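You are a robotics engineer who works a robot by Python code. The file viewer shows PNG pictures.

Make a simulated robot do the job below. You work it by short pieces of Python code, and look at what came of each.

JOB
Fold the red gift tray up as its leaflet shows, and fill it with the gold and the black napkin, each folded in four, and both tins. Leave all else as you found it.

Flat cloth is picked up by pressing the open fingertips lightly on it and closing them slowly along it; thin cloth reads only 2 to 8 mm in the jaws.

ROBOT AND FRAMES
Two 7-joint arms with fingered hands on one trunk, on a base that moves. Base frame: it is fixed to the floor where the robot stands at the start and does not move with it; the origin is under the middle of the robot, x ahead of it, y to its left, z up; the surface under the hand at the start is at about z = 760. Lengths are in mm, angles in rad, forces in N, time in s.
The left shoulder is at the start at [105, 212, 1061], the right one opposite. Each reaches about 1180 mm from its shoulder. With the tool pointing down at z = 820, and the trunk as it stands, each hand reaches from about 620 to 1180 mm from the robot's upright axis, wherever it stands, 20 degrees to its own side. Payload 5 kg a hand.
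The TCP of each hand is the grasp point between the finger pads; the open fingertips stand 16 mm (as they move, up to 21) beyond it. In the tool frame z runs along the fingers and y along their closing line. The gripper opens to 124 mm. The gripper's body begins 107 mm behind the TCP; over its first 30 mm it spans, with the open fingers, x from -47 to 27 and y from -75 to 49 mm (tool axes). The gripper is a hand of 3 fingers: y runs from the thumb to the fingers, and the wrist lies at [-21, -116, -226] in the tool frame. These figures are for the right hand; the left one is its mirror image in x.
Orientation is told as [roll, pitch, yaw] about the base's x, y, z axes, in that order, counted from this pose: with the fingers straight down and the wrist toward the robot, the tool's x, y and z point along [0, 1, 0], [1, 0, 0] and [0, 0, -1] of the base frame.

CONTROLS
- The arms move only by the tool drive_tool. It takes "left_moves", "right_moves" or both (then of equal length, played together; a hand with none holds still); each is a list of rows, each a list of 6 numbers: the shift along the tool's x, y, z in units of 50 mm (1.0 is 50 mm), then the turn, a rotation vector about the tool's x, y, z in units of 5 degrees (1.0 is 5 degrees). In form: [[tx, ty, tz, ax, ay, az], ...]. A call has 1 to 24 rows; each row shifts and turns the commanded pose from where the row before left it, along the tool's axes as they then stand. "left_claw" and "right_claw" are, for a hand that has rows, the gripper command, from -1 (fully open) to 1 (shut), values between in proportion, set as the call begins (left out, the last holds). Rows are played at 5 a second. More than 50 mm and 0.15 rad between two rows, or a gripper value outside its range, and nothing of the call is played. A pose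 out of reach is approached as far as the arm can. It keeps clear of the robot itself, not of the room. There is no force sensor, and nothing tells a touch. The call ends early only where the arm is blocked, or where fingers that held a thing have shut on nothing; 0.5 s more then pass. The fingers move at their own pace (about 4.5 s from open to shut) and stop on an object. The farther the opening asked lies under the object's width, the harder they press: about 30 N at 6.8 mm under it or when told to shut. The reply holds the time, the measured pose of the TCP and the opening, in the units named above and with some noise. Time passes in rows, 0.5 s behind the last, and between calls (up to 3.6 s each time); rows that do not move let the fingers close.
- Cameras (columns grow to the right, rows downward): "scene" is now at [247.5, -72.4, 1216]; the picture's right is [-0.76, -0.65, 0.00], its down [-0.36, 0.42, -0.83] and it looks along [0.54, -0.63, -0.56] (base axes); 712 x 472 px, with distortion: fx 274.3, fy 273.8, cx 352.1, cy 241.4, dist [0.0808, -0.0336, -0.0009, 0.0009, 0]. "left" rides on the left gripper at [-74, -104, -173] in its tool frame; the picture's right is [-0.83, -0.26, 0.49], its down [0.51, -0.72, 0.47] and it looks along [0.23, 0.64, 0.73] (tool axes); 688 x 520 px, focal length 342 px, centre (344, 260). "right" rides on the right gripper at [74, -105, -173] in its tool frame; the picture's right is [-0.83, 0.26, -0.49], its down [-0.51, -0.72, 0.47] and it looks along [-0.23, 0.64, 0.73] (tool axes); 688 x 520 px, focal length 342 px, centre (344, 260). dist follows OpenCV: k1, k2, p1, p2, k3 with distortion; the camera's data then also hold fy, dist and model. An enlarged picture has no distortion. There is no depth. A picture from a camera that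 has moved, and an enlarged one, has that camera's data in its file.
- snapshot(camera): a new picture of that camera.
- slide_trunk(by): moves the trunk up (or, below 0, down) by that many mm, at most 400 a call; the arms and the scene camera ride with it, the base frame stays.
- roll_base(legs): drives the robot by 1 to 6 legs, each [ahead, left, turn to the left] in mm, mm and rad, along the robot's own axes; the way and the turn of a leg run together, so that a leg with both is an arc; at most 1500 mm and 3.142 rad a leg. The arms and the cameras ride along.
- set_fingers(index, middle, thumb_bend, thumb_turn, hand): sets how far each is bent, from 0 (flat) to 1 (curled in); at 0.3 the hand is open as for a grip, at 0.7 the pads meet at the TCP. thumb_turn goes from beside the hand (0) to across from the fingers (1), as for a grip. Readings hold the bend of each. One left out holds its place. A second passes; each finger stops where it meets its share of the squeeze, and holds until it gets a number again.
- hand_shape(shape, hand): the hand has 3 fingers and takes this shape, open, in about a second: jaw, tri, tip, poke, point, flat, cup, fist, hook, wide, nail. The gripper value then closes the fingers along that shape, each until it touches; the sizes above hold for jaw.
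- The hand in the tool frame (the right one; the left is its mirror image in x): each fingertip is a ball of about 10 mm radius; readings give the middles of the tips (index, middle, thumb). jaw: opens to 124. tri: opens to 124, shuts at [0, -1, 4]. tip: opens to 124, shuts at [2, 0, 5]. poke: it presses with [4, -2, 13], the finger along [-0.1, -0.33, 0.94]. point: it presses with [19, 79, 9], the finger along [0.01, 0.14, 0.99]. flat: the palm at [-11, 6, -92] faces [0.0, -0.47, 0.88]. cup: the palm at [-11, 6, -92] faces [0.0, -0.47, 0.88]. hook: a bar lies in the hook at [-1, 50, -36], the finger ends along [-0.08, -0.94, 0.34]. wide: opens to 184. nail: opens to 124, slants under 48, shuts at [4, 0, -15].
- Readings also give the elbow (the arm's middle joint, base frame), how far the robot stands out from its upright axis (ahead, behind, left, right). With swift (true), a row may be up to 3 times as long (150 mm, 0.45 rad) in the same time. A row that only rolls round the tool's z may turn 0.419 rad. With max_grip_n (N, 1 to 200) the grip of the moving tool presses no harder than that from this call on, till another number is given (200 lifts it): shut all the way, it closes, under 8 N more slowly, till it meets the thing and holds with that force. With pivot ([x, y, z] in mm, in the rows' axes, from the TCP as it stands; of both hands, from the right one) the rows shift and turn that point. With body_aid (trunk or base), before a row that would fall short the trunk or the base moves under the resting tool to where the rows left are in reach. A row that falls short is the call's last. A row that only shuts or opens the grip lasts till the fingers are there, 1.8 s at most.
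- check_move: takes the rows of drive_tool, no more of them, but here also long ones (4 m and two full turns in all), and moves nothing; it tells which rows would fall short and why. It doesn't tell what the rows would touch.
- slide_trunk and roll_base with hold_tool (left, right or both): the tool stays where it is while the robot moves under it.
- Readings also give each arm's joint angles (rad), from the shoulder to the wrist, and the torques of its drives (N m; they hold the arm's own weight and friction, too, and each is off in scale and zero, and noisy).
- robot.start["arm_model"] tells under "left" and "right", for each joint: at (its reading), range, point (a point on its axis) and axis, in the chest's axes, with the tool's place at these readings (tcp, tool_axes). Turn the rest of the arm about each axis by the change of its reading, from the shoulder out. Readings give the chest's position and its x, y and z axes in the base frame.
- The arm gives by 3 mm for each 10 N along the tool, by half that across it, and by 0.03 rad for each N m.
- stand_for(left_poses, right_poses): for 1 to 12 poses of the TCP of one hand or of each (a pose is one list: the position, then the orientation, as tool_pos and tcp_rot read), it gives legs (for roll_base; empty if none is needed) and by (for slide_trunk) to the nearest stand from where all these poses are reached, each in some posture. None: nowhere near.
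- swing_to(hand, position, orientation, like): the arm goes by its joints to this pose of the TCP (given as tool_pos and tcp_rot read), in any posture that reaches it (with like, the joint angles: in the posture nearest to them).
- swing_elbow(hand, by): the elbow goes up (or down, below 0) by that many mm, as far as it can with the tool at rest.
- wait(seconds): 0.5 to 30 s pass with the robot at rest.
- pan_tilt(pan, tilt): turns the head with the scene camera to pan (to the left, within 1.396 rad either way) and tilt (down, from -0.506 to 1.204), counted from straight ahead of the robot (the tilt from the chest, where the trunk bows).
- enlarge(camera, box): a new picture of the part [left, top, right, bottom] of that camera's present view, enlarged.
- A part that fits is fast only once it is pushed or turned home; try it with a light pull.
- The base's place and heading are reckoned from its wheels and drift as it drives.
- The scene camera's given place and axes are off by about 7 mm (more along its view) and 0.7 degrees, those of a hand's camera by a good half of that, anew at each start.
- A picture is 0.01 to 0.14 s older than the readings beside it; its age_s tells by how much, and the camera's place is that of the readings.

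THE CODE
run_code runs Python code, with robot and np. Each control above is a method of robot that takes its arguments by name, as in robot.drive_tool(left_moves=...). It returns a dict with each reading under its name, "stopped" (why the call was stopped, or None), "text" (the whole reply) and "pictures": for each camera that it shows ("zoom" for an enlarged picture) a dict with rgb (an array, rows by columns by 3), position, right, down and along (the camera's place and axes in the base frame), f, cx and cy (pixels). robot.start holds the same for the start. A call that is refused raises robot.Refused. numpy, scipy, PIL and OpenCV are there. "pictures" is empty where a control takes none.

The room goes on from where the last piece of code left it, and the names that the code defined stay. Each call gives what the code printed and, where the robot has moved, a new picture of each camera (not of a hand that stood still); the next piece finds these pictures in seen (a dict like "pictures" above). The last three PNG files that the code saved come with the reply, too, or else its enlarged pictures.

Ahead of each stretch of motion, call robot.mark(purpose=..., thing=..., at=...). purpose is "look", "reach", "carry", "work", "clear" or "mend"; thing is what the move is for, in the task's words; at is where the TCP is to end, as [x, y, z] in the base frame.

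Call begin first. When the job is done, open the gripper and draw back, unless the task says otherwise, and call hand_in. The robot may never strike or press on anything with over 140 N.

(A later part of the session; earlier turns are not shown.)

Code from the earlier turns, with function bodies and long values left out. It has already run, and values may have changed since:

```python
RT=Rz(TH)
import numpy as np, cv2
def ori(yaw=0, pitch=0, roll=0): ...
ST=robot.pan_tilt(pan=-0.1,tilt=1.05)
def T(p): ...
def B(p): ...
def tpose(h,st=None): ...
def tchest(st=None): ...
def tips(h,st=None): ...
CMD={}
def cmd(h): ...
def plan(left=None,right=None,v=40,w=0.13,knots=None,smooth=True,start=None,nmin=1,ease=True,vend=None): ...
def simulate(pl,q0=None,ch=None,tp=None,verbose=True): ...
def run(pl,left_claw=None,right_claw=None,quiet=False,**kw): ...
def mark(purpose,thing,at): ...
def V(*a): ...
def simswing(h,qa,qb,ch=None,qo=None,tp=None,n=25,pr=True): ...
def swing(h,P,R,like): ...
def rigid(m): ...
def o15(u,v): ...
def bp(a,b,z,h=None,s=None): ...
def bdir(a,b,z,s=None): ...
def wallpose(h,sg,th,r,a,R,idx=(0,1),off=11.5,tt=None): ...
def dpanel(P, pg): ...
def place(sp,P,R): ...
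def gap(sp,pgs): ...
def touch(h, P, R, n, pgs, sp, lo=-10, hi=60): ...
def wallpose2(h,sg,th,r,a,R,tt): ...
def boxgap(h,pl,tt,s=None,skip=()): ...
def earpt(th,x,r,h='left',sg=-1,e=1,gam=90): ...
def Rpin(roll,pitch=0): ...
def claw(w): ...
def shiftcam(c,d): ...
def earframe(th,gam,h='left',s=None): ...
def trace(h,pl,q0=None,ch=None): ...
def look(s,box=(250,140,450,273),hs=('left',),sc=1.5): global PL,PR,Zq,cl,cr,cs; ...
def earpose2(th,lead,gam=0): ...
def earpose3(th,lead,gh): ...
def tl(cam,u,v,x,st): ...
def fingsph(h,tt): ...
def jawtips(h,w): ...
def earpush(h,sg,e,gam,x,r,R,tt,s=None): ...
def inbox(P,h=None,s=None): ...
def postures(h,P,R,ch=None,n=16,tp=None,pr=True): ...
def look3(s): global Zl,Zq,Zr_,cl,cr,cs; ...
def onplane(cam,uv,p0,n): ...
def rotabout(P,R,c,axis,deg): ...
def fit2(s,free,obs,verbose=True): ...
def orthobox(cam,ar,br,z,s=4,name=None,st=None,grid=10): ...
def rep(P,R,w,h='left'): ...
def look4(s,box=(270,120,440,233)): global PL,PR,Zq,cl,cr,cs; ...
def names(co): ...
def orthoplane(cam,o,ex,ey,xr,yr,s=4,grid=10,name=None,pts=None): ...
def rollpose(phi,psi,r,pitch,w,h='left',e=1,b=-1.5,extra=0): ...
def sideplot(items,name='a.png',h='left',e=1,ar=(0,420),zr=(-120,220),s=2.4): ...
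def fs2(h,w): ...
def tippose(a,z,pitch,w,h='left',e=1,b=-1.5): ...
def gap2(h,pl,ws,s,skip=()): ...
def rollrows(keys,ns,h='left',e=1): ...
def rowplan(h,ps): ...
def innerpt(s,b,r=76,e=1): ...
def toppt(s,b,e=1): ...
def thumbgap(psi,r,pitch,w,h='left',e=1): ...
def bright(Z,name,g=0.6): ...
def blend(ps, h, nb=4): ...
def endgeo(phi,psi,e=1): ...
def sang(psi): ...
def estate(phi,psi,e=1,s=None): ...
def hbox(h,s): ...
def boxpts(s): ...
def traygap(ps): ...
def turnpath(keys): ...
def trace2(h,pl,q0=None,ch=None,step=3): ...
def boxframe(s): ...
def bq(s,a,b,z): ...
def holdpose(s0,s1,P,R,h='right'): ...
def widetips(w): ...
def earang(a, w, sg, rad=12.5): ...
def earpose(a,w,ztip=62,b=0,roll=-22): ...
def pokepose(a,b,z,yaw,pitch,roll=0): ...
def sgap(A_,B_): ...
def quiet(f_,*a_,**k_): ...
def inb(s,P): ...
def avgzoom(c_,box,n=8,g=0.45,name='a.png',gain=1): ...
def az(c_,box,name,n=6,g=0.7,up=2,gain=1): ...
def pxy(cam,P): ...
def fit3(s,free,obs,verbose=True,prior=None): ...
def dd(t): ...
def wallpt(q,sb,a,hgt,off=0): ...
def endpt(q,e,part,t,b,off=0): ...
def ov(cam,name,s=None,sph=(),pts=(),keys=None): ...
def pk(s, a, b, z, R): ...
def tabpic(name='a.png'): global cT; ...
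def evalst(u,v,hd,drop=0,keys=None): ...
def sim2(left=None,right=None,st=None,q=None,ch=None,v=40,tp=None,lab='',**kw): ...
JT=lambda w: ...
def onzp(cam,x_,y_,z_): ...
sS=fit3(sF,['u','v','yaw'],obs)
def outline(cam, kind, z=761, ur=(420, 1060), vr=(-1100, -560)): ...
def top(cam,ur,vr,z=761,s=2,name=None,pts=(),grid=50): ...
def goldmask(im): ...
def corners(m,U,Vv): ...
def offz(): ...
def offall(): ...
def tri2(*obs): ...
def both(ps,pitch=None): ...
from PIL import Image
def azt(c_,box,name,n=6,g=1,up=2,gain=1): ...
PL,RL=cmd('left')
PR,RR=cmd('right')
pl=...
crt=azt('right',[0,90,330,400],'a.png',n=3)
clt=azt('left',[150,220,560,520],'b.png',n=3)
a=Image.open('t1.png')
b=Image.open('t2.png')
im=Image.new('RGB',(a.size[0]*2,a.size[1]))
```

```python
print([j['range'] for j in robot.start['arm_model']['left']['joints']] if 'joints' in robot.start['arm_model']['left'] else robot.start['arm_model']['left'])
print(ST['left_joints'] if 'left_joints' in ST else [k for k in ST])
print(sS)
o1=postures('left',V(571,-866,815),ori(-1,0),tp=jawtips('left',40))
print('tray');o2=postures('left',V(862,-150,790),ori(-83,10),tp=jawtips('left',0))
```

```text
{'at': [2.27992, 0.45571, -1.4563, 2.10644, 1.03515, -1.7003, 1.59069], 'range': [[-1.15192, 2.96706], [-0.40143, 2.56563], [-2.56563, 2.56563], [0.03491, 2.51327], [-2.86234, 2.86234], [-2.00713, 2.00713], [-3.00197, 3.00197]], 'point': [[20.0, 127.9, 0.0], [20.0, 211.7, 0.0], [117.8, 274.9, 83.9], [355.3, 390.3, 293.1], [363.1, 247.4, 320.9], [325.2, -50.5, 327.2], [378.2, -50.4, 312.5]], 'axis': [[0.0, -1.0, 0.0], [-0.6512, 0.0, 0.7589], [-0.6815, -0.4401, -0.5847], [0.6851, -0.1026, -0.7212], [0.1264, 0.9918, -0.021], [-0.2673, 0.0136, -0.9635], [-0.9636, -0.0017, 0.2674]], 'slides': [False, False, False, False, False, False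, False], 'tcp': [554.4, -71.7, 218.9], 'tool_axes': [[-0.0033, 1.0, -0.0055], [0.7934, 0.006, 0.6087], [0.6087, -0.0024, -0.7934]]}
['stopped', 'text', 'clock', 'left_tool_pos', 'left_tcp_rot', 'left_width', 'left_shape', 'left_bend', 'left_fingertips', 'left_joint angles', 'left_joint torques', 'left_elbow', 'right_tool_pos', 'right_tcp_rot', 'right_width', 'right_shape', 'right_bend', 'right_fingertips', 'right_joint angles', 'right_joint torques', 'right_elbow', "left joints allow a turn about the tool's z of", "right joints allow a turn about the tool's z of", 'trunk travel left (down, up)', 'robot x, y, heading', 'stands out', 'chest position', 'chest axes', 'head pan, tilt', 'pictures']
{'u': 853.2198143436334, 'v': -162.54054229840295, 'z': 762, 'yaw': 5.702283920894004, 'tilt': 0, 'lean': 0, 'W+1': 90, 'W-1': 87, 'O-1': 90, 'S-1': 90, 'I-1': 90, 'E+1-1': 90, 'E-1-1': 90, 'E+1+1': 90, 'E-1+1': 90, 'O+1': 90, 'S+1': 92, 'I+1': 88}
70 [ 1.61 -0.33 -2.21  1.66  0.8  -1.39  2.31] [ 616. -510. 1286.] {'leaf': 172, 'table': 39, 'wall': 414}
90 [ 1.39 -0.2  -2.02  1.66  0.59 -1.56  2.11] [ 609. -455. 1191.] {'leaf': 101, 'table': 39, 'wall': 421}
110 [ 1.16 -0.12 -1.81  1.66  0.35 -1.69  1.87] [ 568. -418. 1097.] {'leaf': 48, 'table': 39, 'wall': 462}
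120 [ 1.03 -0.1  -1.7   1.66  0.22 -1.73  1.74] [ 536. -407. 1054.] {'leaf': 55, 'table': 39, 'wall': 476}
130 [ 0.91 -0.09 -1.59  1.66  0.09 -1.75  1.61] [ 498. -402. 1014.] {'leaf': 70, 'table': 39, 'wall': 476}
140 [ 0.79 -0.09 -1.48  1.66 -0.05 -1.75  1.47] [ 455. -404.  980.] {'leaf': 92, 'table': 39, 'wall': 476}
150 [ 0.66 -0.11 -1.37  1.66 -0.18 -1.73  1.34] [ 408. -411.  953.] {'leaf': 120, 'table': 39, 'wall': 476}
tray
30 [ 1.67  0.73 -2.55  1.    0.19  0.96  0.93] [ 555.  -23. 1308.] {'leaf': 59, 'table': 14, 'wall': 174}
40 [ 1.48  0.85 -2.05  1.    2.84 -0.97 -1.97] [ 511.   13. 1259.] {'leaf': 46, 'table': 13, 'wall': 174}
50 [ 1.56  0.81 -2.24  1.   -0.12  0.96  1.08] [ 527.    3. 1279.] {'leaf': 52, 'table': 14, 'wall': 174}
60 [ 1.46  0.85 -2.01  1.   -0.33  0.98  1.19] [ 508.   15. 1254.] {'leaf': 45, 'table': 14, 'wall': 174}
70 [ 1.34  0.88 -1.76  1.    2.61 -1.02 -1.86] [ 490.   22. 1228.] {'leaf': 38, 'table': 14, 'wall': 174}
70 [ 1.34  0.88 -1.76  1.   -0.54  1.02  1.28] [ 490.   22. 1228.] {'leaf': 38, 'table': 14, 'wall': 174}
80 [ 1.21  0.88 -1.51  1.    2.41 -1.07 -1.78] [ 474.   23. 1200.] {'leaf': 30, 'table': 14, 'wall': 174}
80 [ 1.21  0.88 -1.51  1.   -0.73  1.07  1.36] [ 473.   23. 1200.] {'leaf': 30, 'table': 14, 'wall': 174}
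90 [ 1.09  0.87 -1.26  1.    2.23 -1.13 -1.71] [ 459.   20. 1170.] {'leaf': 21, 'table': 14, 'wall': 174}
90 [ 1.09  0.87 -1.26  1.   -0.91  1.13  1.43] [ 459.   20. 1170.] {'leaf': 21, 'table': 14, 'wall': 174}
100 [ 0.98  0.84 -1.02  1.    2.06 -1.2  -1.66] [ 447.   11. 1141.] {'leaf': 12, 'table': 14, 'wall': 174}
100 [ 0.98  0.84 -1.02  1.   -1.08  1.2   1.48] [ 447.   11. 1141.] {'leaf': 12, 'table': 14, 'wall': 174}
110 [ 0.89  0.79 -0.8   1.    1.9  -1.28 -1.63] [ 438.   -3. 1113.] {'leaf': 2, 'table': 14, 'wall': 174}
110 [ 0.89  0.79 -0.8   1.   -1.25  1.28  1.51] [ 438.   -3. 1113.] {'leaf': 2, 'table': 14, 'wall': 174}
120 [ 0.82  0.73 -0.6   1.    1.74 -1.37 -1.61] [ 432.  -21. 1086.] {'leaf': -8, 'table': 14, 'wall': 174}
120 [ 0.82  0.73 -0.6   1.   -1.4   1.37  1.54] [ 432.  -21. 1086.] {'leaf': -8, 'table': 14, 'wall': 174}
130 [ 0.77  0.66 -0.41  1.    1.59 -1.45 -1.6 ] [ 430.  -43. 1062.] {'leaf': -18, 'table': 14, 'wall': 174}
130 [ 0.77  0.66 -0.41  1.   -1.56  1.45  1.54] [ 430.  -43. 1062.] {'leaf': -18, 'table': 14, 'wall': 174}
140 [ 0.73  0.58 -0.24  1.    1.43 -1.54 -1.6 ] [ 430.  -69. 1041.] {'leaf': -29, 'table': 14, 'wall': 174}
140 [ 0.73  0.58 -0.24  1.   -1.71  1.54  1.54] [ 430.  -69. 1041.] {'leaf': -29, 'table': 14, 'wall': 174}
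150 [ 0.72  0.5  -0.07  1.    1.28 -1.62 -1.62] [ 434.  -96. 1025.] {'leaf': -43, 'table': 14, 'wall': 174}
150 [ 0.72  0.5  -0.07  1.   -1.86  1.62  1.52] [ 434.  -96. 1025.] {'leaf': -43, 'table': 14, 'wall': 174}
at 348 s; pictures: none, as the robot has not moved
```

```python
for P_,yw,pt in [(V(862,-150,785),97,-10),(V(868,-250,880),97,0),(V(865,-300,1000),90,0),(V(860,-200,785),97,10),(V(855,-90,885),97,0)]:
    print(P_,yw,pt)
    o_=postures('left',P_,ori(yw,pt),tp=jawtips('left',0),pr=False)
    for ang,q,E,c in o_:
        if ang<=100: print('  ',round(ang),q.round(2),E.round(),{k:round(v) for k,v in c.items()})
```

```text
[ 862. -150.  785.] 97 -10
   30 [ 1.82  0.57 -2.55  1.39 -1.63  1.05 -0.55] [ 601.  -85. 1365.] {'leaf': 82, 'table': 8, 'wall': 125}
   30 [ 1.82  0.57 -2.55  1.39  1.51 -1.05  2.59] [ 601.  -85. 1365.] {'leaf': 82, 'table': 8, 'wall': 125}
   50 [ 1.74  0.64 -2.39  1.39 -1.74  1.15 -0.56] [ 584.  -58. 1339.] {'leaf': 71, 'table': 7, 'wall': 125}
   50 [ 1.74  0.64 -2.39  1.39  1.41 -1.15  2.58] [ 584.  -58. 1339.] {'leaf': 71, 'table': 7, 'wall': 125}
   60 [ 1.64  0.71 -2.18  1.39  1.29 -1.26  2.55] [ 564.  -35. 1305.] {'leaf': 57, 'table': 7, 'wall': 125}
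   70 [ 1.51  0.76 -1.96  1.39  1.16 -1.37  2.51] [ 542.  -18. 1268.] {'leaf': 38, 'table': 7, 'wall': 125}
   80 [ 1.37  0.79 -1.72  1.39  1.04 -1.47  2.46] [ 521.   -9. 1228.] {'leaf': 17, 'table': 7, 'wall': 125}
   90 [ 1.22  0.8  -1.47  1.39  0.91 -1.57  2.39] [ 500.   -8. 1187.] {'leaf': -3, 'table': 7, 'wall': 125}
   100 [ 1.07  0.77 -1.23  1.39  0.78 -1.65  2.32] [ 480.  -14. 1146.] {'leaf': -23, 'table': 7, 'wall': 125}
[ 868. -250.  880.] 97 0
   40 [ 1.95  0.38 -2.55  1.48  1.59 -1.29  2.73] [ 633. -165. 1427.] {'leaf': 140, 'table': 104, 'wall': 115}
   40 [ 1.95  0.39 -2.55  1.48 -1.55  1.29 -0.41] [ 633. -165. 1427.] {'leaf': 140, 'table': 104, 'wall': 115}
   50 [ 1.88  0.47 -2.4   1.48  1.48 -1.4   2.73] [ 624. -133. 1398.] {'leaf': 140, 'table': 104, 'wall': 115}
   50 [ 1.88  0.47 -2.4   1.48 -1.66  1.4  -0.41] [ 624. -133. 1398.] {'leaf': 140, 'table': 104, 'wall': 115}
   60 [ 1.78  0.54 -2.22  1.48  1.36 -1.53  2.71] [ 611. -104. 1360.] {'leaf': 128, 'table': 104, 'wall': 115}
   60 [ 1.78  0.54 -2.22  1.48 -1.78  1.53 -0.43] [ 611. -104. 1360.] {'leaf': 128, 'table': 104, 'wall': 115}
   70 [ 1.67  0.6  -2.02  1.48  1.23 -1.64  2.68] [ 597.  -82. 1318.] {'leaf': 110, 'table': 104, 'wall': 115}
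   80 [ 1.54  0.64 -1.81  1.48  1.1  -1.76  2.63] [ 581.  -68. 1274.] {'leaf': 88, 'table': 104, 'wall': 115}
   90 [ 1.4   0.65 -1.6   1.48  0.96 -1.86  2.57] [ 563.  -63. 1228.] {'leaf': 66, 'table': 104, 'wall': 115}
   100 [ 1.26  0.64 -1.38  1.48  0.81 -1.95  2.48] [ 545.  -66. 1182.] {'leaf': 44, 'table': 104, 'wall': 115}
[ 865. -300. 1000.] 90 0
   40 [ 2.16  0.35 -2.54  1.63  1.66 -1.34  2.67] [ 615. -181. 1523.] {'leaf': 157, 'table': 224, 'wall': 131}
   50 [ 2.08  0.45 -2.39  1.63  1.55 -1.47  2.67] [ 612. -142. 1486.] {'leaf': 157, 'table': 224, 'wall': 131}
   60 [ 1.98  0.53 -2.21  1.63  1.43 -1.61  2.66] [ 608. -110. 1443.] {'leaf': 157, 'table': 224, 'wall': 131}
   70 [ 1.85  0.59 -2.02  1.63  1.32 -1.74  2.63] [ 601.  -86. 1395.] {'leaf': 157, 'table': 224, 'wall': 131}
   80 [ 1.71  0.63 -1.82  1.63  1.19 -1.86  2.59] [ 592.  -71. 1344.] {'leaf': 157, 'table': 224, 'wall': 131}
   90 [ 1.56  0.65 -1.6   1.63  1.06 -1.98  2.53] [ 582.  -64. 1291.] {'leaf': 157, 'table': 224, 'wall': 131}
[ 860. -200.  785.] 97 10
   30 [ 1.74  0.35 -2.55  1.31  1.46 -1.37  2.76] [ 642. -183. 1334.] {'leaf': 68, 'table': 9, 'wall': 119}
   30 [ 1.74  0.35 -2.55  1.31 -1.68  1.37 -0.38] [ 642. -183. 1334.] {'leaf': 68, 'table': 9, 'wall': 119}
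   50 [ 1.67  0.43 -2.38  1.31  1.32 -1.48  2.74] [ 628. -151. 1306.] {'leaf': 54, 'table': 9, 'wall': 119}
   50 [ 1.67  0.43 -2.38  1.31 -1.82  1.48 -0.4 ] [ 628. -151. 1306.] {'leaf': 54, 'table': 9, 'wall': 119}
   60 [ 1.58  0.49 -2.2   1.31  1.19 -1.58  2.71] [ 612. -125. 1275.] {'leaf': 38, 'table': 9, 'wall': 119}
   60 [ 1.58  0.49 -2.2   1.31 -1.95  1.58 -0.43] [ 612. -125. 1275.] {'leaf': 38, 'table': 9, 'wall': 119}
   70 [ 1.48  0.55 -2.    1.31  1.05 -1.68  2.66] [ 593. -105. 1241.] {'leaf': 21, 'table': 9, 'wall': 119}
   70 [ 1.48  0.55 -2.    1.31 -2.09  1.68 -0.48] [ 593. -105. 1241.] {'leaf': 21, 'table': 9, 'wall': 119}
   80 [ 1.37  0.58 -1.8   1.31  0.91 -1.77  2.6 ] [ 573.  -93. 1204.] {'leaf': 3, 'table': 9, 'wall': 119}
   90 [ 1.25  0.59 -1.59  1.31  0.75 -1.85  2.52] [ 552.  -88. 1166.] {'leaf': -17, 'table': 9, 'wall': 119}
   100 [ 1.13  0.58 -1.38  1.31  0.59 -1.92  2.43] [ 531.  -91. 1128.] {'leaf': -39, 'table': 9, 'wall': 119}
[855. -90. 885.] 97 0
   40 [ 1.96  0.66 -2.55  1.5   1.42 -1.28  2.59] [ 575.  -49. 1422.] {'leaf': 130, 'table': 109, 'wall': 128}
   40 [ 1.96  0.66 -2.55  1.5  -1.72  1.28 -0.55] [ 575.  -49. 1422.] {'leaf': 130, 'table': 109, 'wall': 128}
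   60 [ 1.8   0.79 -2.24  1.5   1.24 -1.46  2.54] [ 546.   -6. 1365.] {'leaf': 119, 'table': 109, 'wall': 128}
   70 [ 1.66  0.85 -2.    1.5   1.12 -1.57  2.49] [ 526.   12. 1322.] {'leaf': 103, 'table': 109, 'wall': 128}
   80 [ 1.49  0.88 -1.74  1.5   0.99 -1.68  2.43] [ 507.   22. 1277.] {'leaf': 83, 'table': 109, 'wall': 128}
   90 [ 1.31  0.89 -1.47  1.5   0.85 -1.78  2.36] [ 489.   23. 1230.] {'leaf': 61, 'table': 109, 'wall': 128}
   100 [ 1.14  0.86 -1.2   1.5   0.71 -1.87  2.27] [ 472.   16. 1184.] {'leaf': 39, 'table': 109, 'wall': 128}
at 348 s; pictures: none, as the robot has not moved
```

```python
ch=tchest()
qL=np.array(ST['left_joint angles']);qR=np.array(ST['right_joint angles'])
oo=postures('left',V(571,-866,815),ori(-1,0),n=31,tp=jawtips('left',40),pr=False)
cands=[o for o in oo if o[0]<=95]
for o in cands: print(round(o[0]),o[1].round(2),o[2].round())
def tray(a,b,z): 
    y_=np.radians(6.4); return V(862,-169,0)+a*V(-np.sin(y_),np.cos(y_),0)+b*V(np.cos(y_),np.sin(y_),0)+V(0,0,z)
for o in (cands[0],cands[len(cands)//2]):
  print('=========== swivel',o[0]);simswing('left',qL,o[1],tp=jawtips('left',45))
  for yw in (-83.6,96.4):
    print('== yaw',yw)
    st={'left':(V(571,-866,815),ori(-1,0)),'right':cmd('right')};q={'left':o[1],'right':qR}
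    st,q=sim2(left=[(V(571,-866,771.5),ori(-1,-0.2))],st=st,q=q,tp=JT(40),lab='down')
    st,q=sim2(left=[(V(571,-866,915),ori(-1,0))],st=st,q=q,tp=JT(0),lab='up')
    st,q=sim2(left=[(V(700,-760,970),ori(yw*0.25,0)),(V(830,-560,1000),ori(yw*0.6,0)),(V(870,-350,1000),ori(yw*0.9,0)),(tray(-60,0,985),ori(yw,0))],st=st,q=q,tp=JT(0),lab='carry')
    st,q=sim2(left=[(tray(-75,0,880),ori(yw,0)),(tray(-20,0,825),ori(yw,-8*np.sign(yw))),(tray(30,0,785),ori(yw,-12*np.sign(yw)))],st=st,q=q,tp=JT(0),lab='lay')
```

```text
65 [ 1.66 -0.37 -2.25  1.66  0.85 -1.34  2.36] [ 612. -526. 1308.]
80 [ 1.5  -0.26 -2.12  1.66  0.7  -1.48  2.21] [ 617. -481. 1239.]
95 [ 1.34 -0.18 -1.97  1.66  0.54 -1.6   2.05] [ 602. -444. 1167.]
=========== swivel 65.0
{'leaf': 42, 'table': 36, 'wall': 413, 'other': 105} [[525.0, -863.0, 869.0], [491.0, -892.0, 871.0], [468.0, -907.0, 864.0], [462.0, -910.0, 849.0], [476.0, -903.0, 831.0], [512.0, -887.0, 817.0], [571.0, -866.0, 815.0]]
== yaw -83.6
-- down
sim left 2 rows {'leaf': 168, 'table': -5, 'wall': 418, 'err': 1, 'dq': 0} q [ 1.59 -0.38 -2.3   1.59  0.8  -1.32  2.36] elbow [ 605. -529. 1274.]
sim right 2 rows {'leaf': 388, 'table': 104, 'wall': 278, 'err': 0, 'dq': 0} q [ 1.34  1.17 -1.58  1.54  2.12 -1.   -1.47] elbow [  370. -1174.  1280.]
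between arms 105
-- up
sim left 6 rows {'leaf': 168, 'table': -5, 'wall': 404, 'err': 0, 'dq': 1} q [ 1.8  -0.32 -2.1   1.79  0.95 -1.42  2.31] elbow [ 626. -505. 1372.]
sim right 6 rows {'leaf': 390, 'table': 104, 'wall': 278, 'err': 0, 'dq': 0} q [ 1.34  1.17 -1.58  1.54  2.12 -1.   -1.47] elbow [  370. -1174.  1280.]
between arms 100
-- carry
sim left 21 rows {'leaf': 131, 'table': 139, 'wall': 161, 'err': 198, 'dq': 6} q [ 2.06  0.82 -2.46  1.43 -0.4   0.8   1.57] elbow [ 522.   10. 1446.]
sim right 21 rows {'leaf': 390, 'table': 104, 'wall': 278, 'err': 0, 'dq': 0} q [ 1.34  1.17 -1.58  1.54  2.12 -1.   -1.47] elbow [  370. -1174.  1280.]
between arms 76
-- lay
sim left 8 rows {'leaf': 48, 'table': 8, 'wall': 160, 'err': 0, 'dq': 1} q [ 1.5   0.83 -2.15  0.94 -0.15  1.02  1.07] elbow [ 518.    6. 1261.]
sim right 8 rows {'leaf': 390, 'table': 104, 'wall': 278, 'err': 0, 'dq': 0} q [ 1.34  1.17 -1.58  1.54  2.12 -1.   -1.47] elbow [  370. -1174.  1280.]
between arms 273
== yaw 96.4
-- down
sim left 2 rows {'leaf': 168, 'table': -5, 'wall': 418, 'err': 1, 'dq': 0} q [ 1.59 -0.38 -2.3   1.59  0.8  -1.32  2.36] elbow [ 605. -529. 1274.]
sim right 2 rows {'leaf': 388, 'table': 104, 'wall': 278, 'err': 0, 'dq': 0} q [ 1.34  1.17 -1.58  1.54  2.12 -1.   -1.47] elbow [  370. -1174.  1280.]
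between arms 105
-- up
sim left 6 rows {'leaf': 168, 'table': -5, 'wall': 404, 'err': 0, 'dq': 1} q [ 1.8  -0.32 -2.1   1.79  0.95 -1.42  2.31] elbow [ 626. -505. 1372.]
sim right 6 rows {'leaf': 390, 'table': 104, 'wall': 278, 'err': 0, 'dq': 0} q [ 1.34  1.17 -1.58  1.54  2.12 -1.   -1.47] elbow [  370. -1174.  1280.]
between arms 100
-- carry
sim left 21 rows {'leaf': 137, 'table': 139, 'wall': 115, 'err': 0, 'dq': 1} q [ 1.91  0.64 -2.16  1.59  1.38 -1.65  2.64] elbow [ 585.  -63. 1412.]
sim right 21 rows {'leaf': 390, 'table': 104, 'wall': 278, 'err': 0, 'dq': 0} q [ 1.34  1.17 -1.58  1.54  2.12 -1.   -1.47] elbow [  370. -1174.  1280.]
between arms 82
-- lay
sim left 8 rows {'leaf': 54, 'table': 7, 'wall': 114, 'err': 0, 'dq': 1} q [ 1.64  0.75 -2.18  1.4   1.29 -1.23  2.52] elbow [ 553.  -21. 1307.]
sim right 8 rows {'leaf': 390, 'table': 104, 'wall': 278, 'err': 0, 'dq': 0} q [ 1.34  1.17 -1.58  1.54  2.12 -1.   -1.47] elbow [  370. -1174.  1280.]
between arms 273
=========== swivel 80.0
{'leaf': 42, 'table': 37, 'wall': 413, 'other': 105} [[525.0, -863.0, 869.0], [502.0, -881.0, 864.0], [488.0, -890.0, 854.0], [487.0, -893.0, 841.0], [500.0, -889.0, 828.0], [528.0, -880.0, 818.0], [571.0, -866.0, 815.0]]
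== yaw -83.6
-- down
sim left 2 rows {'leaf': 117, 'table': -5, 'wall': 413, 'err': 0, 'dq': 0} q [ 1.45 -0.28 -2.17  1.59  0.66 -1.44  2.22] elbow [ 606. -486. 1213.]
sim right 2 rows {'leaf': 388, 'table': 104, 'wall': 278, 'err': 0, 'dq': 0} q [ 1.34  1.17 -1.58  1.54  2.12 -1.   -1.47] elbow [  370. -1174.  1280.]
between arms 105
-- up
sim left 6 rows {'leaf': 117, 'table': -5, 'wall': 396, 'err': 0, 'dq': 0} q [ 1.63 -0.23 -1.99  1.79  0.81 -1.58  2.18] elbow [ 634. -469. 1298.]
sim right 6 rows {'leaf': 390, 'table': 104, 'wall': 278, 'err': 0, 'dq': 0} q [ 1.34  1.17 -1.58  1.54  2.12 -1.   -1.47] elbow [  370. -1174.  1280.]
between arms 100
-- carry
sim left 21 rows {'leaf': 131, 'table': 139, 'wall': 161, 'err': 0, 'dq': 5} q [ 1.75  0.96 -1.92  1.43  2.28 -0.95 -1.3 ] elbow [ 490.   48. 1356.]
sim right 21 rows {'leaf': 390, 'table': 104, 'wall': 278, 'err': 0, 'dq': 0} q [ 1.34  1.17 -1.58  1.54  2.12 -1.   -1.47] elbow [  370. -1174.  1280.]
between arms 76
-- lay
sim left 8 rows {'leaf': 38, 'table': 8, 'wall': 160, 'err': 0, 'dq': 1} q [ 1.29  0.87 -1.71  0.94  2.62 -1.07 -1.91] elbow [ 486.   20. 1216.]
sim right 8 rows {'leaf': 390, 'table': 104, 'wall': 278, 'err': 0, 'dq': 0} q [ 1.34  1.17 -1.58  1.54  2.12 -1.   -1.47] elbow [  370. -1174.  1280.]
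between arms 273
== yaw 96.4
-- down
sim left 2 rows {'leaf': 117, 'table': -5, 'wall': 413, 'err': 0, 'dq': 0} q [ 1.45 -0.28 -2.17  1.59  0.66 -1.44  2.22] elbow [ 606. -486. 1213.]
sim right 2 rows {'leaf': 388, 'table': 104, 'wall': 278, 'err': 0, 'dq': 0} q [ 1.34  1.17 -1.58  1.54  2.12 -1.   -1.47] elbow [  370. -1174.  1280.]
between arms 105
-- up
sim left 6 rows {'leaf': 117, 'table': -5, 'wall': 396, 'err': 0, 'dq': 0} q [ 1.63 -0.23 -1.99  1.79  0.81 -1.58  2.18] elbow [ 634. -469. 1298.]
sim right 6 rows {'leaf': 390, 'table': 104, 'wall': 278, 'err': 0, 'dq': 0} q [ 1.34  1.17 -1.58  1.54  2.12 -1.   -1.47] elbow [  370. -1174.  1280.]
between arms 100
-- carry
sim left 21 rows {'leaf': 137, 'table': 139, 'wall': 115, 'err': 0, 'dq': 1} q [ 1.69  0.72 -1.82  1.59  1.18 -1.84  2.59] elbow [ 569.  -37. 1337.]
sim right 21 rows {'leaf': 390, 'table': 104, 'wall': 278, 'err': 0, 'dq': 0} q [ 1.34  1.17 -1.58  1.54  2.12 -1.   -1.47] elbow [  370. -1174.  1280.]
between arms 82
-- lay
sim left 8 rows {'leaf': 29, 'table': 7, 'wall': 114, 'err': 0, 'dq': 1} q [ 1.44  0.81 -1.84  1.4   1.12 -1.38  2.46] elbow [ 5.220e+02 -1.000e+00  1.252e+03]
sim right 8 rows {'leaf': 390, 'table': 104, 'wall': 278, 'err': 0, 'dq': 0} q [ 1.34  1.17 -1.58  1.54  2.12 -1.   -1.47] elbow [  370. -1174.  1280.]
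between arms 273
at 348 s; pictures: none, as the robot has not moved
```

```python
qlike=cands[0][1]*0.75+cands[1][1]*0.25
mark('reach','gold napkin',V(571,-866,815))
swing('left',V(571,-866,815),ori(-1,-0.2),qlike)
print(ST['left_joint angles'],T(np.array(ST['left_elbow'])))
clt=azt('left',[150,120,600,480],'b.png',n=3)
top(clt,(420,740),(-960,-780),z=760,s=3,name='t2.png',grid=20,pts=[p[:2] for p in tips('left')])
cs=az('scene',[390,180,520,300],'c.png',n=4,g=0.8)
```

```text
left tcp [ 570.5 -865.9  814.4] off cmd [-0.5  0.1 -0.6] [-0.3  0.  -0. ] w 96.8 jaw bend [0.4, 0.39, 0.39, 0.99]
   tips [[626.5, -874.4, 809.0], [627.0, -852.4, 809.2], [512.4, -865.1, 810.5]] tool [[-7.5, 56.2, 5.2], [14.5, 56.3, 4.9], [-0.2, -58.1, 4.1]]
   q [0.96, -0.09, -1.64, 1.66, 0.15, -1.74, 1.66] tq [30.1, -19.3, 16.4, 15.4, -1.8, 0.1, 0.1] elbow [ 515. -403. 1030.] {'leaf': 62, 'table': 37, 'wall': 462}
t 350.5 between arms 102 stopped None
[0.962, -0.087, -1.639, 1.665, 0.15, -1.735, 1.663] [ 514.98589002 -402.69279752 1030.        ]
at 352 s; pictures: scene, left, b.png, t2.png, c.png
```

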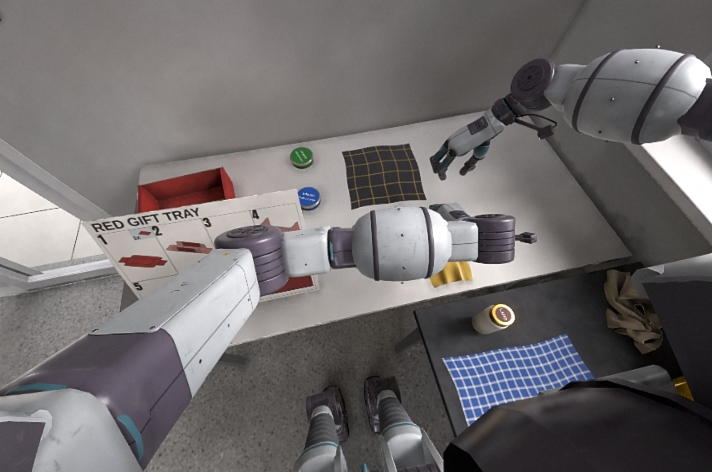

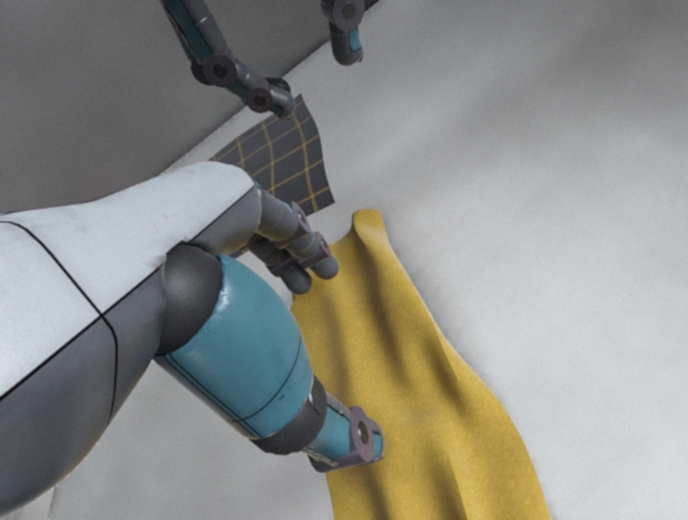

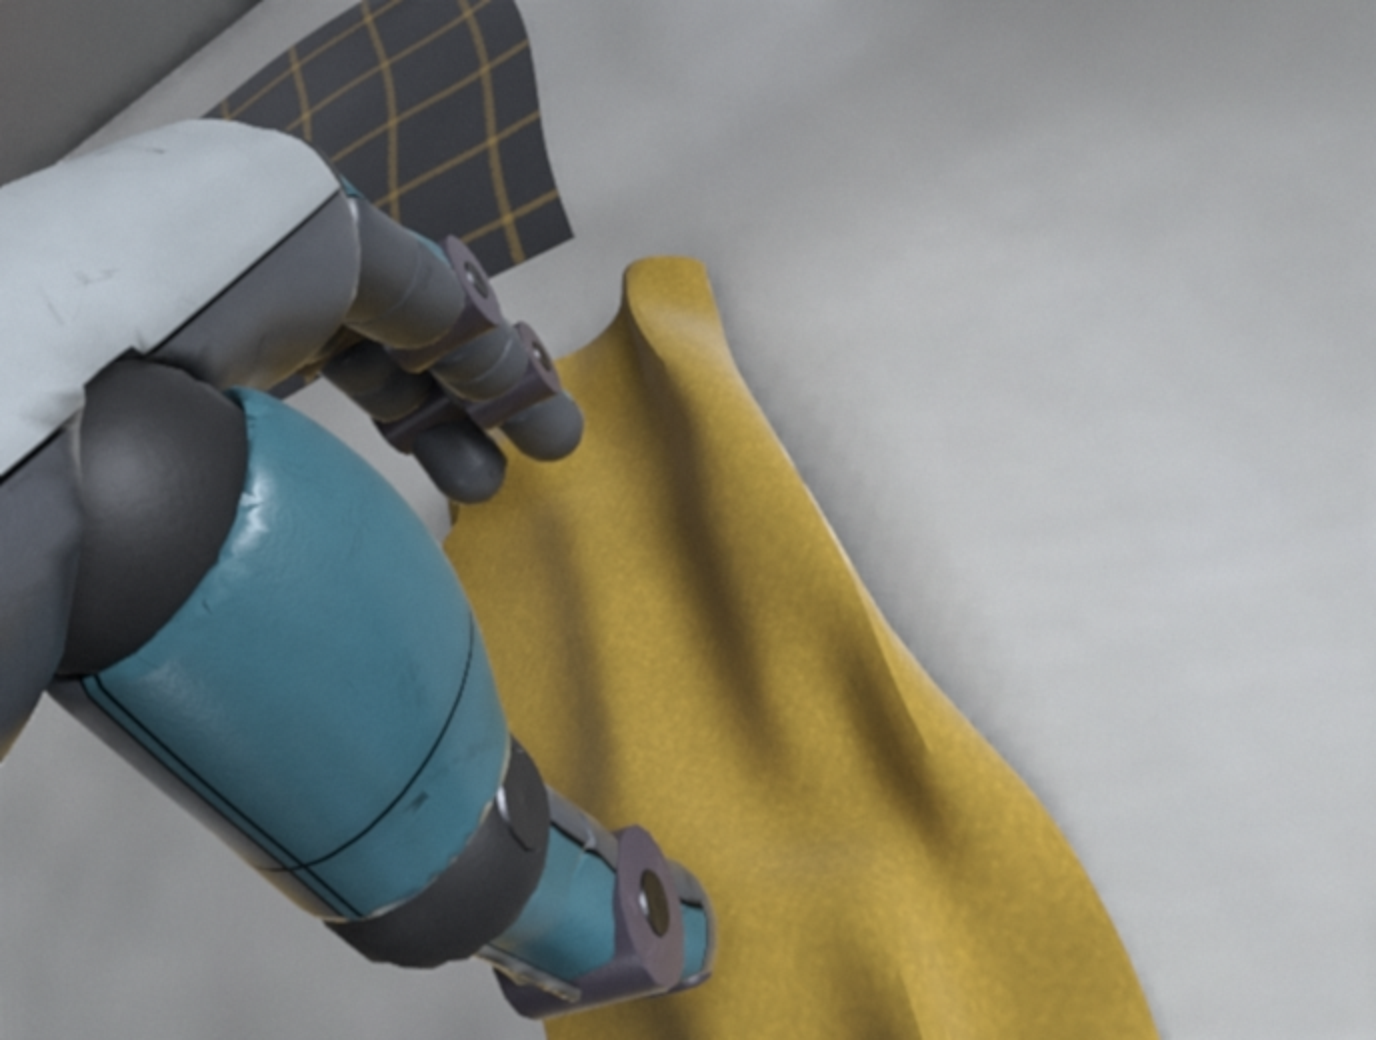

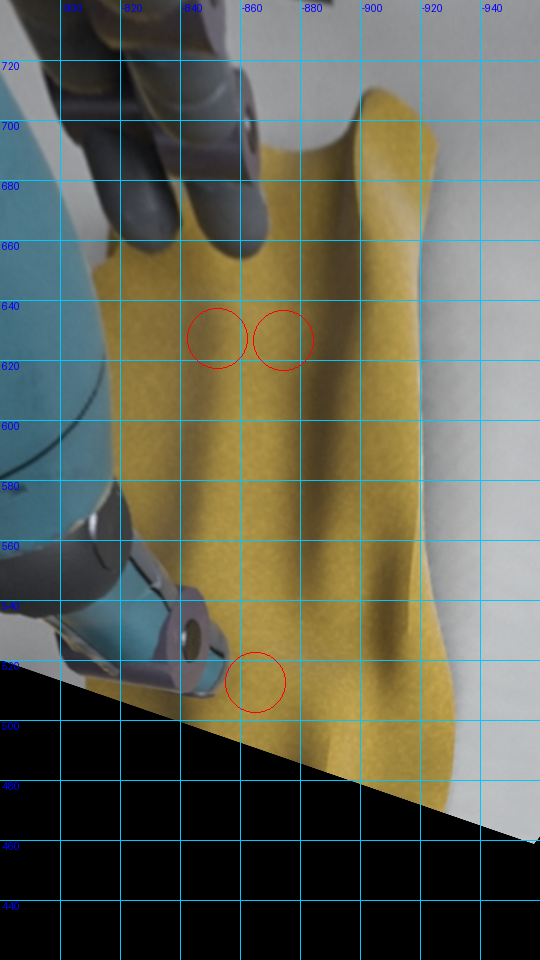

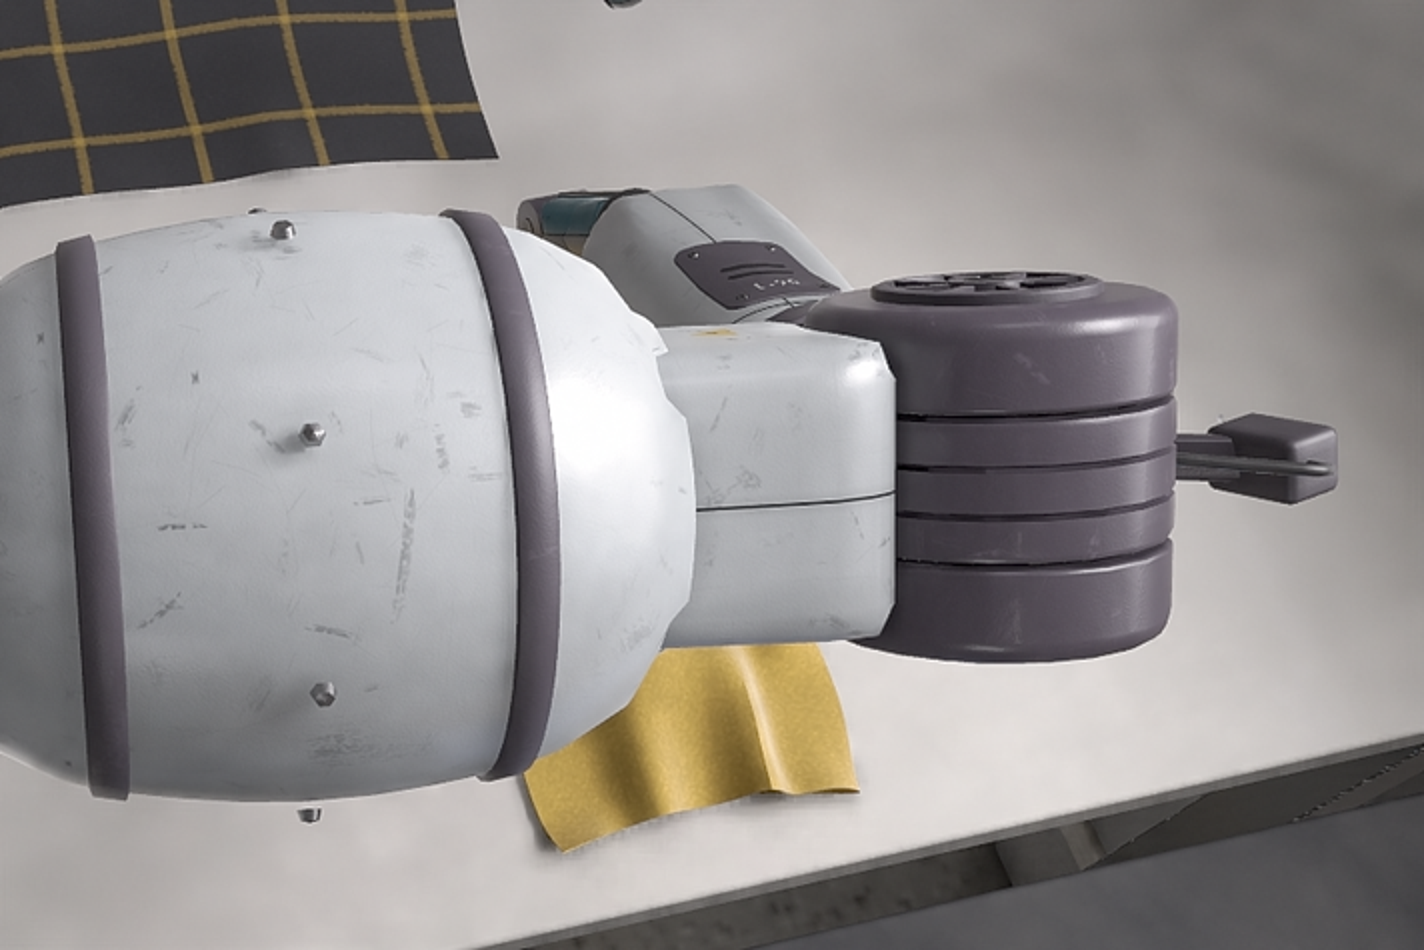

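```python
Rg=ori(-1,-0.2)
pl={'left':[(V(570.5,-867,815-20*(i+1)/8),Rg) for i in range(8)]}
mark('reach','gold napkin',V(570.5,-867,771.3))
run(pl,left_claw=claw(38),quiet=True)
offall();print(ST['text'][:600])
```

```text
left dz 2.7 z 797.7 rot(tool) [ 0.03 -0.17  0.31] w 37.6 tips [[-8.0, 28.4, 4.6], [15.9, 29.4, 5.0], [0.1, -29.5, 3.9]]
right dz 1.9 z 881.9 rot(tool) [-0.01 -0.11  0.19] w 40.0 tips [[7.8, 28.9, 5.2], [-15.9, 30.2, 5.2], [0.1, -31.2, 3.7]]
clock: 353.4
left_tool_pos: [250.1, -1006.9, 797.7]
left_tcp_rot: [-0.003, 0.004, -0.365]
left_width: 37.6
left_shape: jaw
left_bend: [0.58, 0.57, 0.58, 1.0]
left_fingertips: [[-8.0, 28.4, 4.6], [15.9, 29.4, 5.0], [0.1, -29.5, 3.9]]
left_joint angles: [0.904, -0.084, -1.607, 1.637, 0.087, -1.71, 1.616]
left_joint torques: [27.93, -18.34, 15.92, 15.42, -1.83, 0.31, 0.15]
left_elbow: [335.1, -542.0, 1012.0]
right_tool_pos: [389.3, -1131.8, 881.9]
right_tcp_rot: [-0.002, 0.005, 1.173]
right_width: 40.0
right_shape: jaw
right_bend: [0.57, 0.57, 0.57, 1.0]
right_fingertips: [[7.8, 28.9, 5.2], [-15.
at 353 s; pictures: scene, left
```

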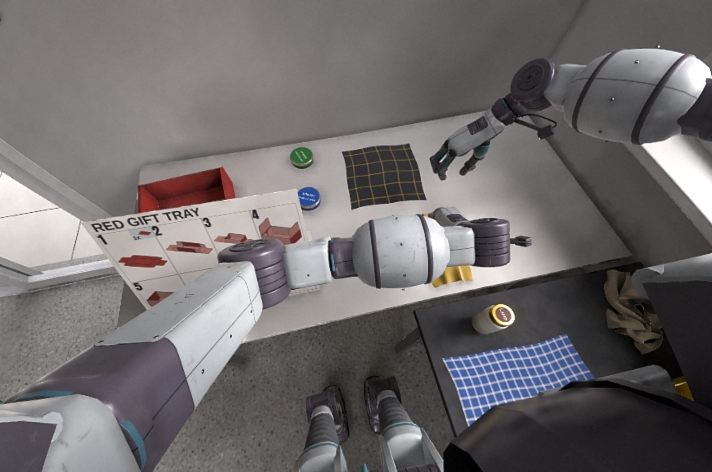

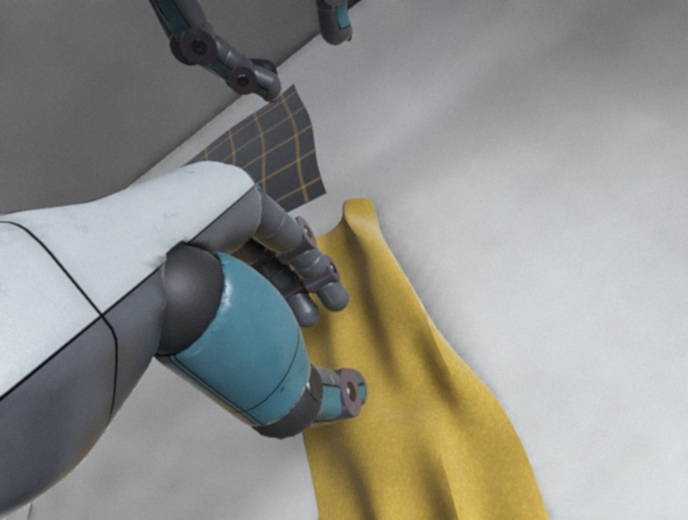

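```python
tq0=np.array(ST['left_joint torques'])
pl={'left':[(V(570.5,-867,z_),Rg) for z_ in (787,779,773,770.3)]}
run(pl,quiet=True)
offall();print(np.array(ST['left_joint torques'])-tq0)
print(tpose('left')[0])
crt=azt('right',[0,90,330,400],'a.png',n=3)
```

```text
left dz 10.3 z 780.6 rot(tool) [ 0.03 -0.17  0.31] w 37.4 tips [[-8.0, 28.4, 4.6], [16.0, 28.3, 5.3], [0.1, -29.5, 3.9]]
right dz 1.9 z 881.9 rot(tool) [-0.01 -0.11  0.19] w 40.0 tips [[7.8, 28.9, 5.2], [-15.9, 30.2, 5.2], [0.1, -31.2, 3.7]]
[ 0.06 -0.51 -0.01  0.35  0.06 -0.04  0.05]
[ 570.87348358 -866.09597715  780.6       ]
at 354 s; pictures: scene, left, a.png
```

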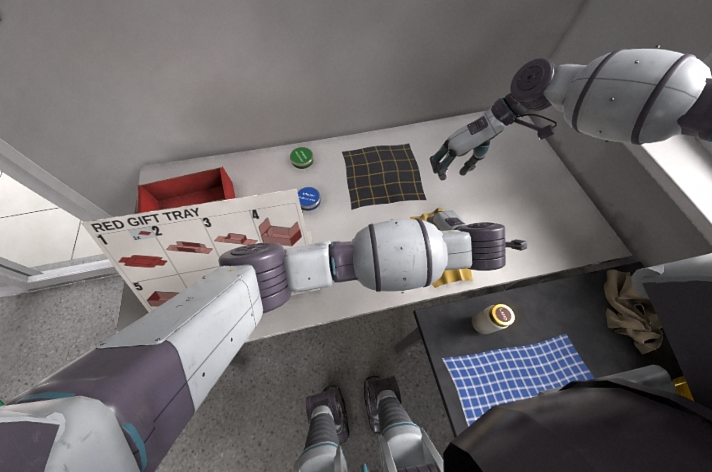

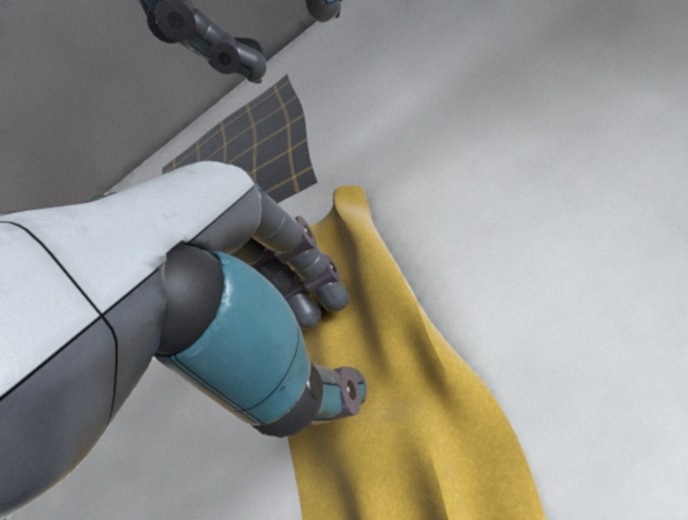

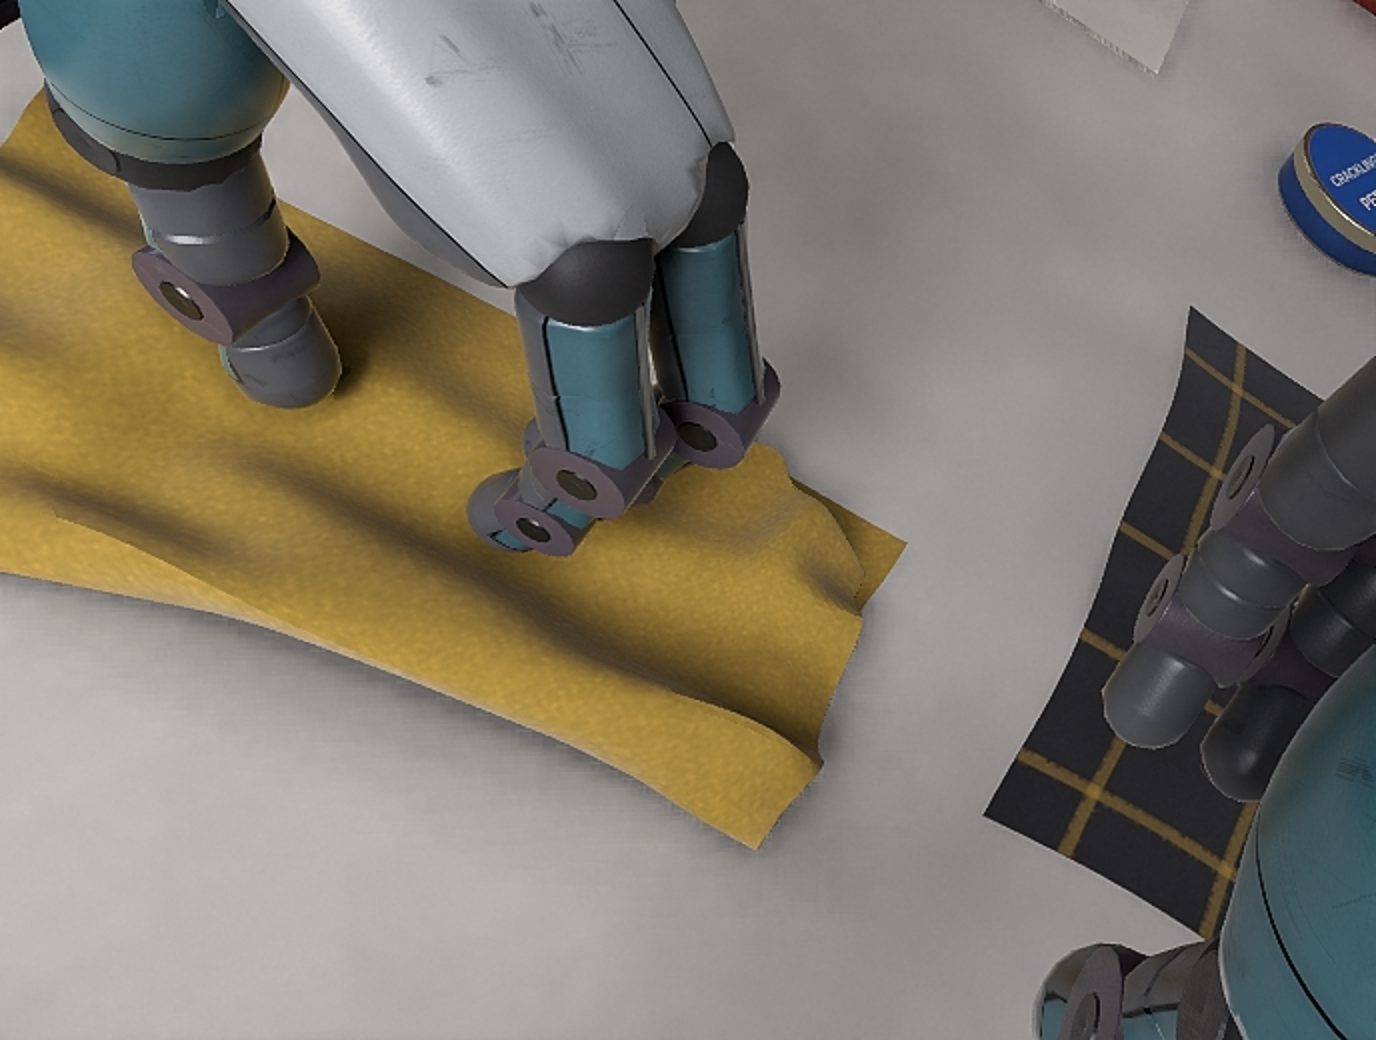

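```python
CMD['left']=(B(V(571,-866,780.8)),RT@Rg)
PR,RR=cmd('right');print(tpose('right')[0]-PR)
CMD['right']=(B(tpose('right')[0]),RT@RR)
def lin(h,pts): return {h:[cmd(h)]+list(pts)}
run(lin('left',[(V(570.7,-866.5,775),Rg),(V(570.5,-867,771),Rg)]),quiet=True)
offall();print(np.array(ST['left_joint torques'])-tq0)
print(tpose('left')[0])
```

```text
[-1.02069789  2.43133163  1.9       ]
left dz 2.5 z 773.5 rot(tool) [-0.08 -0.17  0.31] w 37.6 tips [[-8.0, 28.4, 4.6], [16.0, 28.3, 5.3], [0.1, -29.5, 3.9]]
right dz 0.0 z 881.9 rot(tool) [-0.01 -0.11  0.19] w 40.0 tips [[7.8, 28.9, 5.2], [-15.9, 30.2, 5.2], [0.1, -31.2, 3.7]]
[-2.59  0.44 -1.87 -1.4   1.13  0.04 -0.06]
[ 569.85007984 -867.09729866  773.5       ]
at 355 s; pictures: scene, left
```

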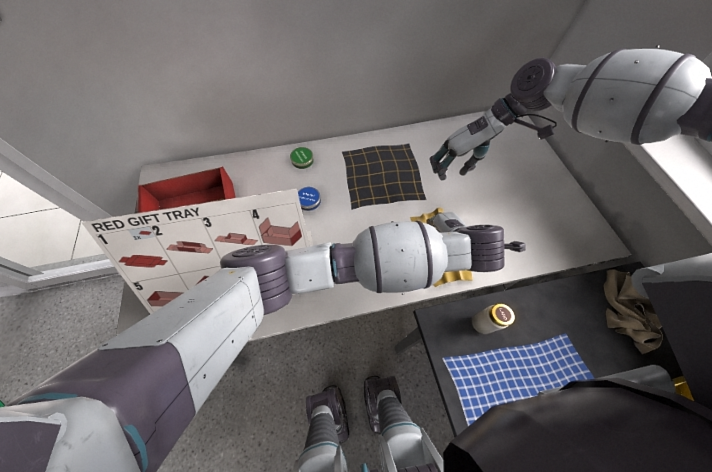

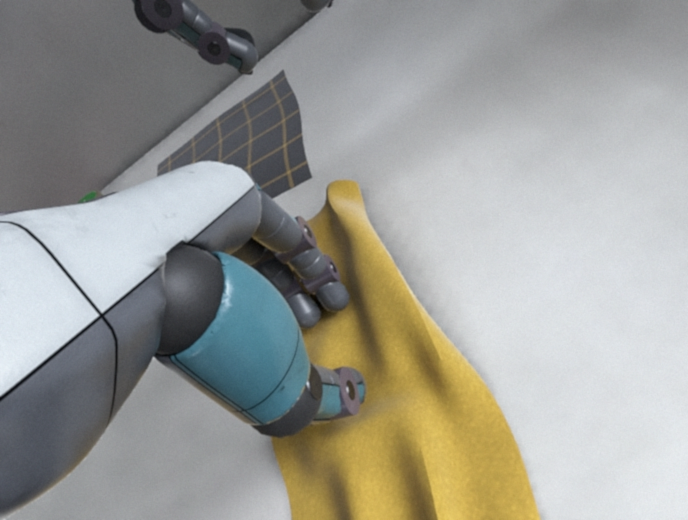

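```python
Rg=ori(-1,-0.1);Pp=V(570.5,-867,770.5)
mark('work','gold napkin',Pp)
run(lin('left',[(Pp,Rg)]*3),left_claw=1,max_grip_n=20,quiet=True)
offall()
crt=azt('right',[0,90,330,400],'a.png',n=3)
clt=azt('left',[220,150,580,520],'b.png',n=3)
```

```text
left dz 3.0 z 773.5 rot(tool) [ 0.19 -0.29  0.31] w 15.6 tips [[-7.9, 16.0, 4.9], [15.7, 18.0, 5.3], [1.5, -20.4, 4.3]]
right dz 0.1 z 882.0 rot(tool) [-0.01 -0.11  0.19] w 40.0 tips [[7.8, 28.9, 5.2], [-15.9, 30.2, 5.2], [0.1, -31.2, 3.7]]
at 357 s; pictures: scene, left, a.png, b.png
```

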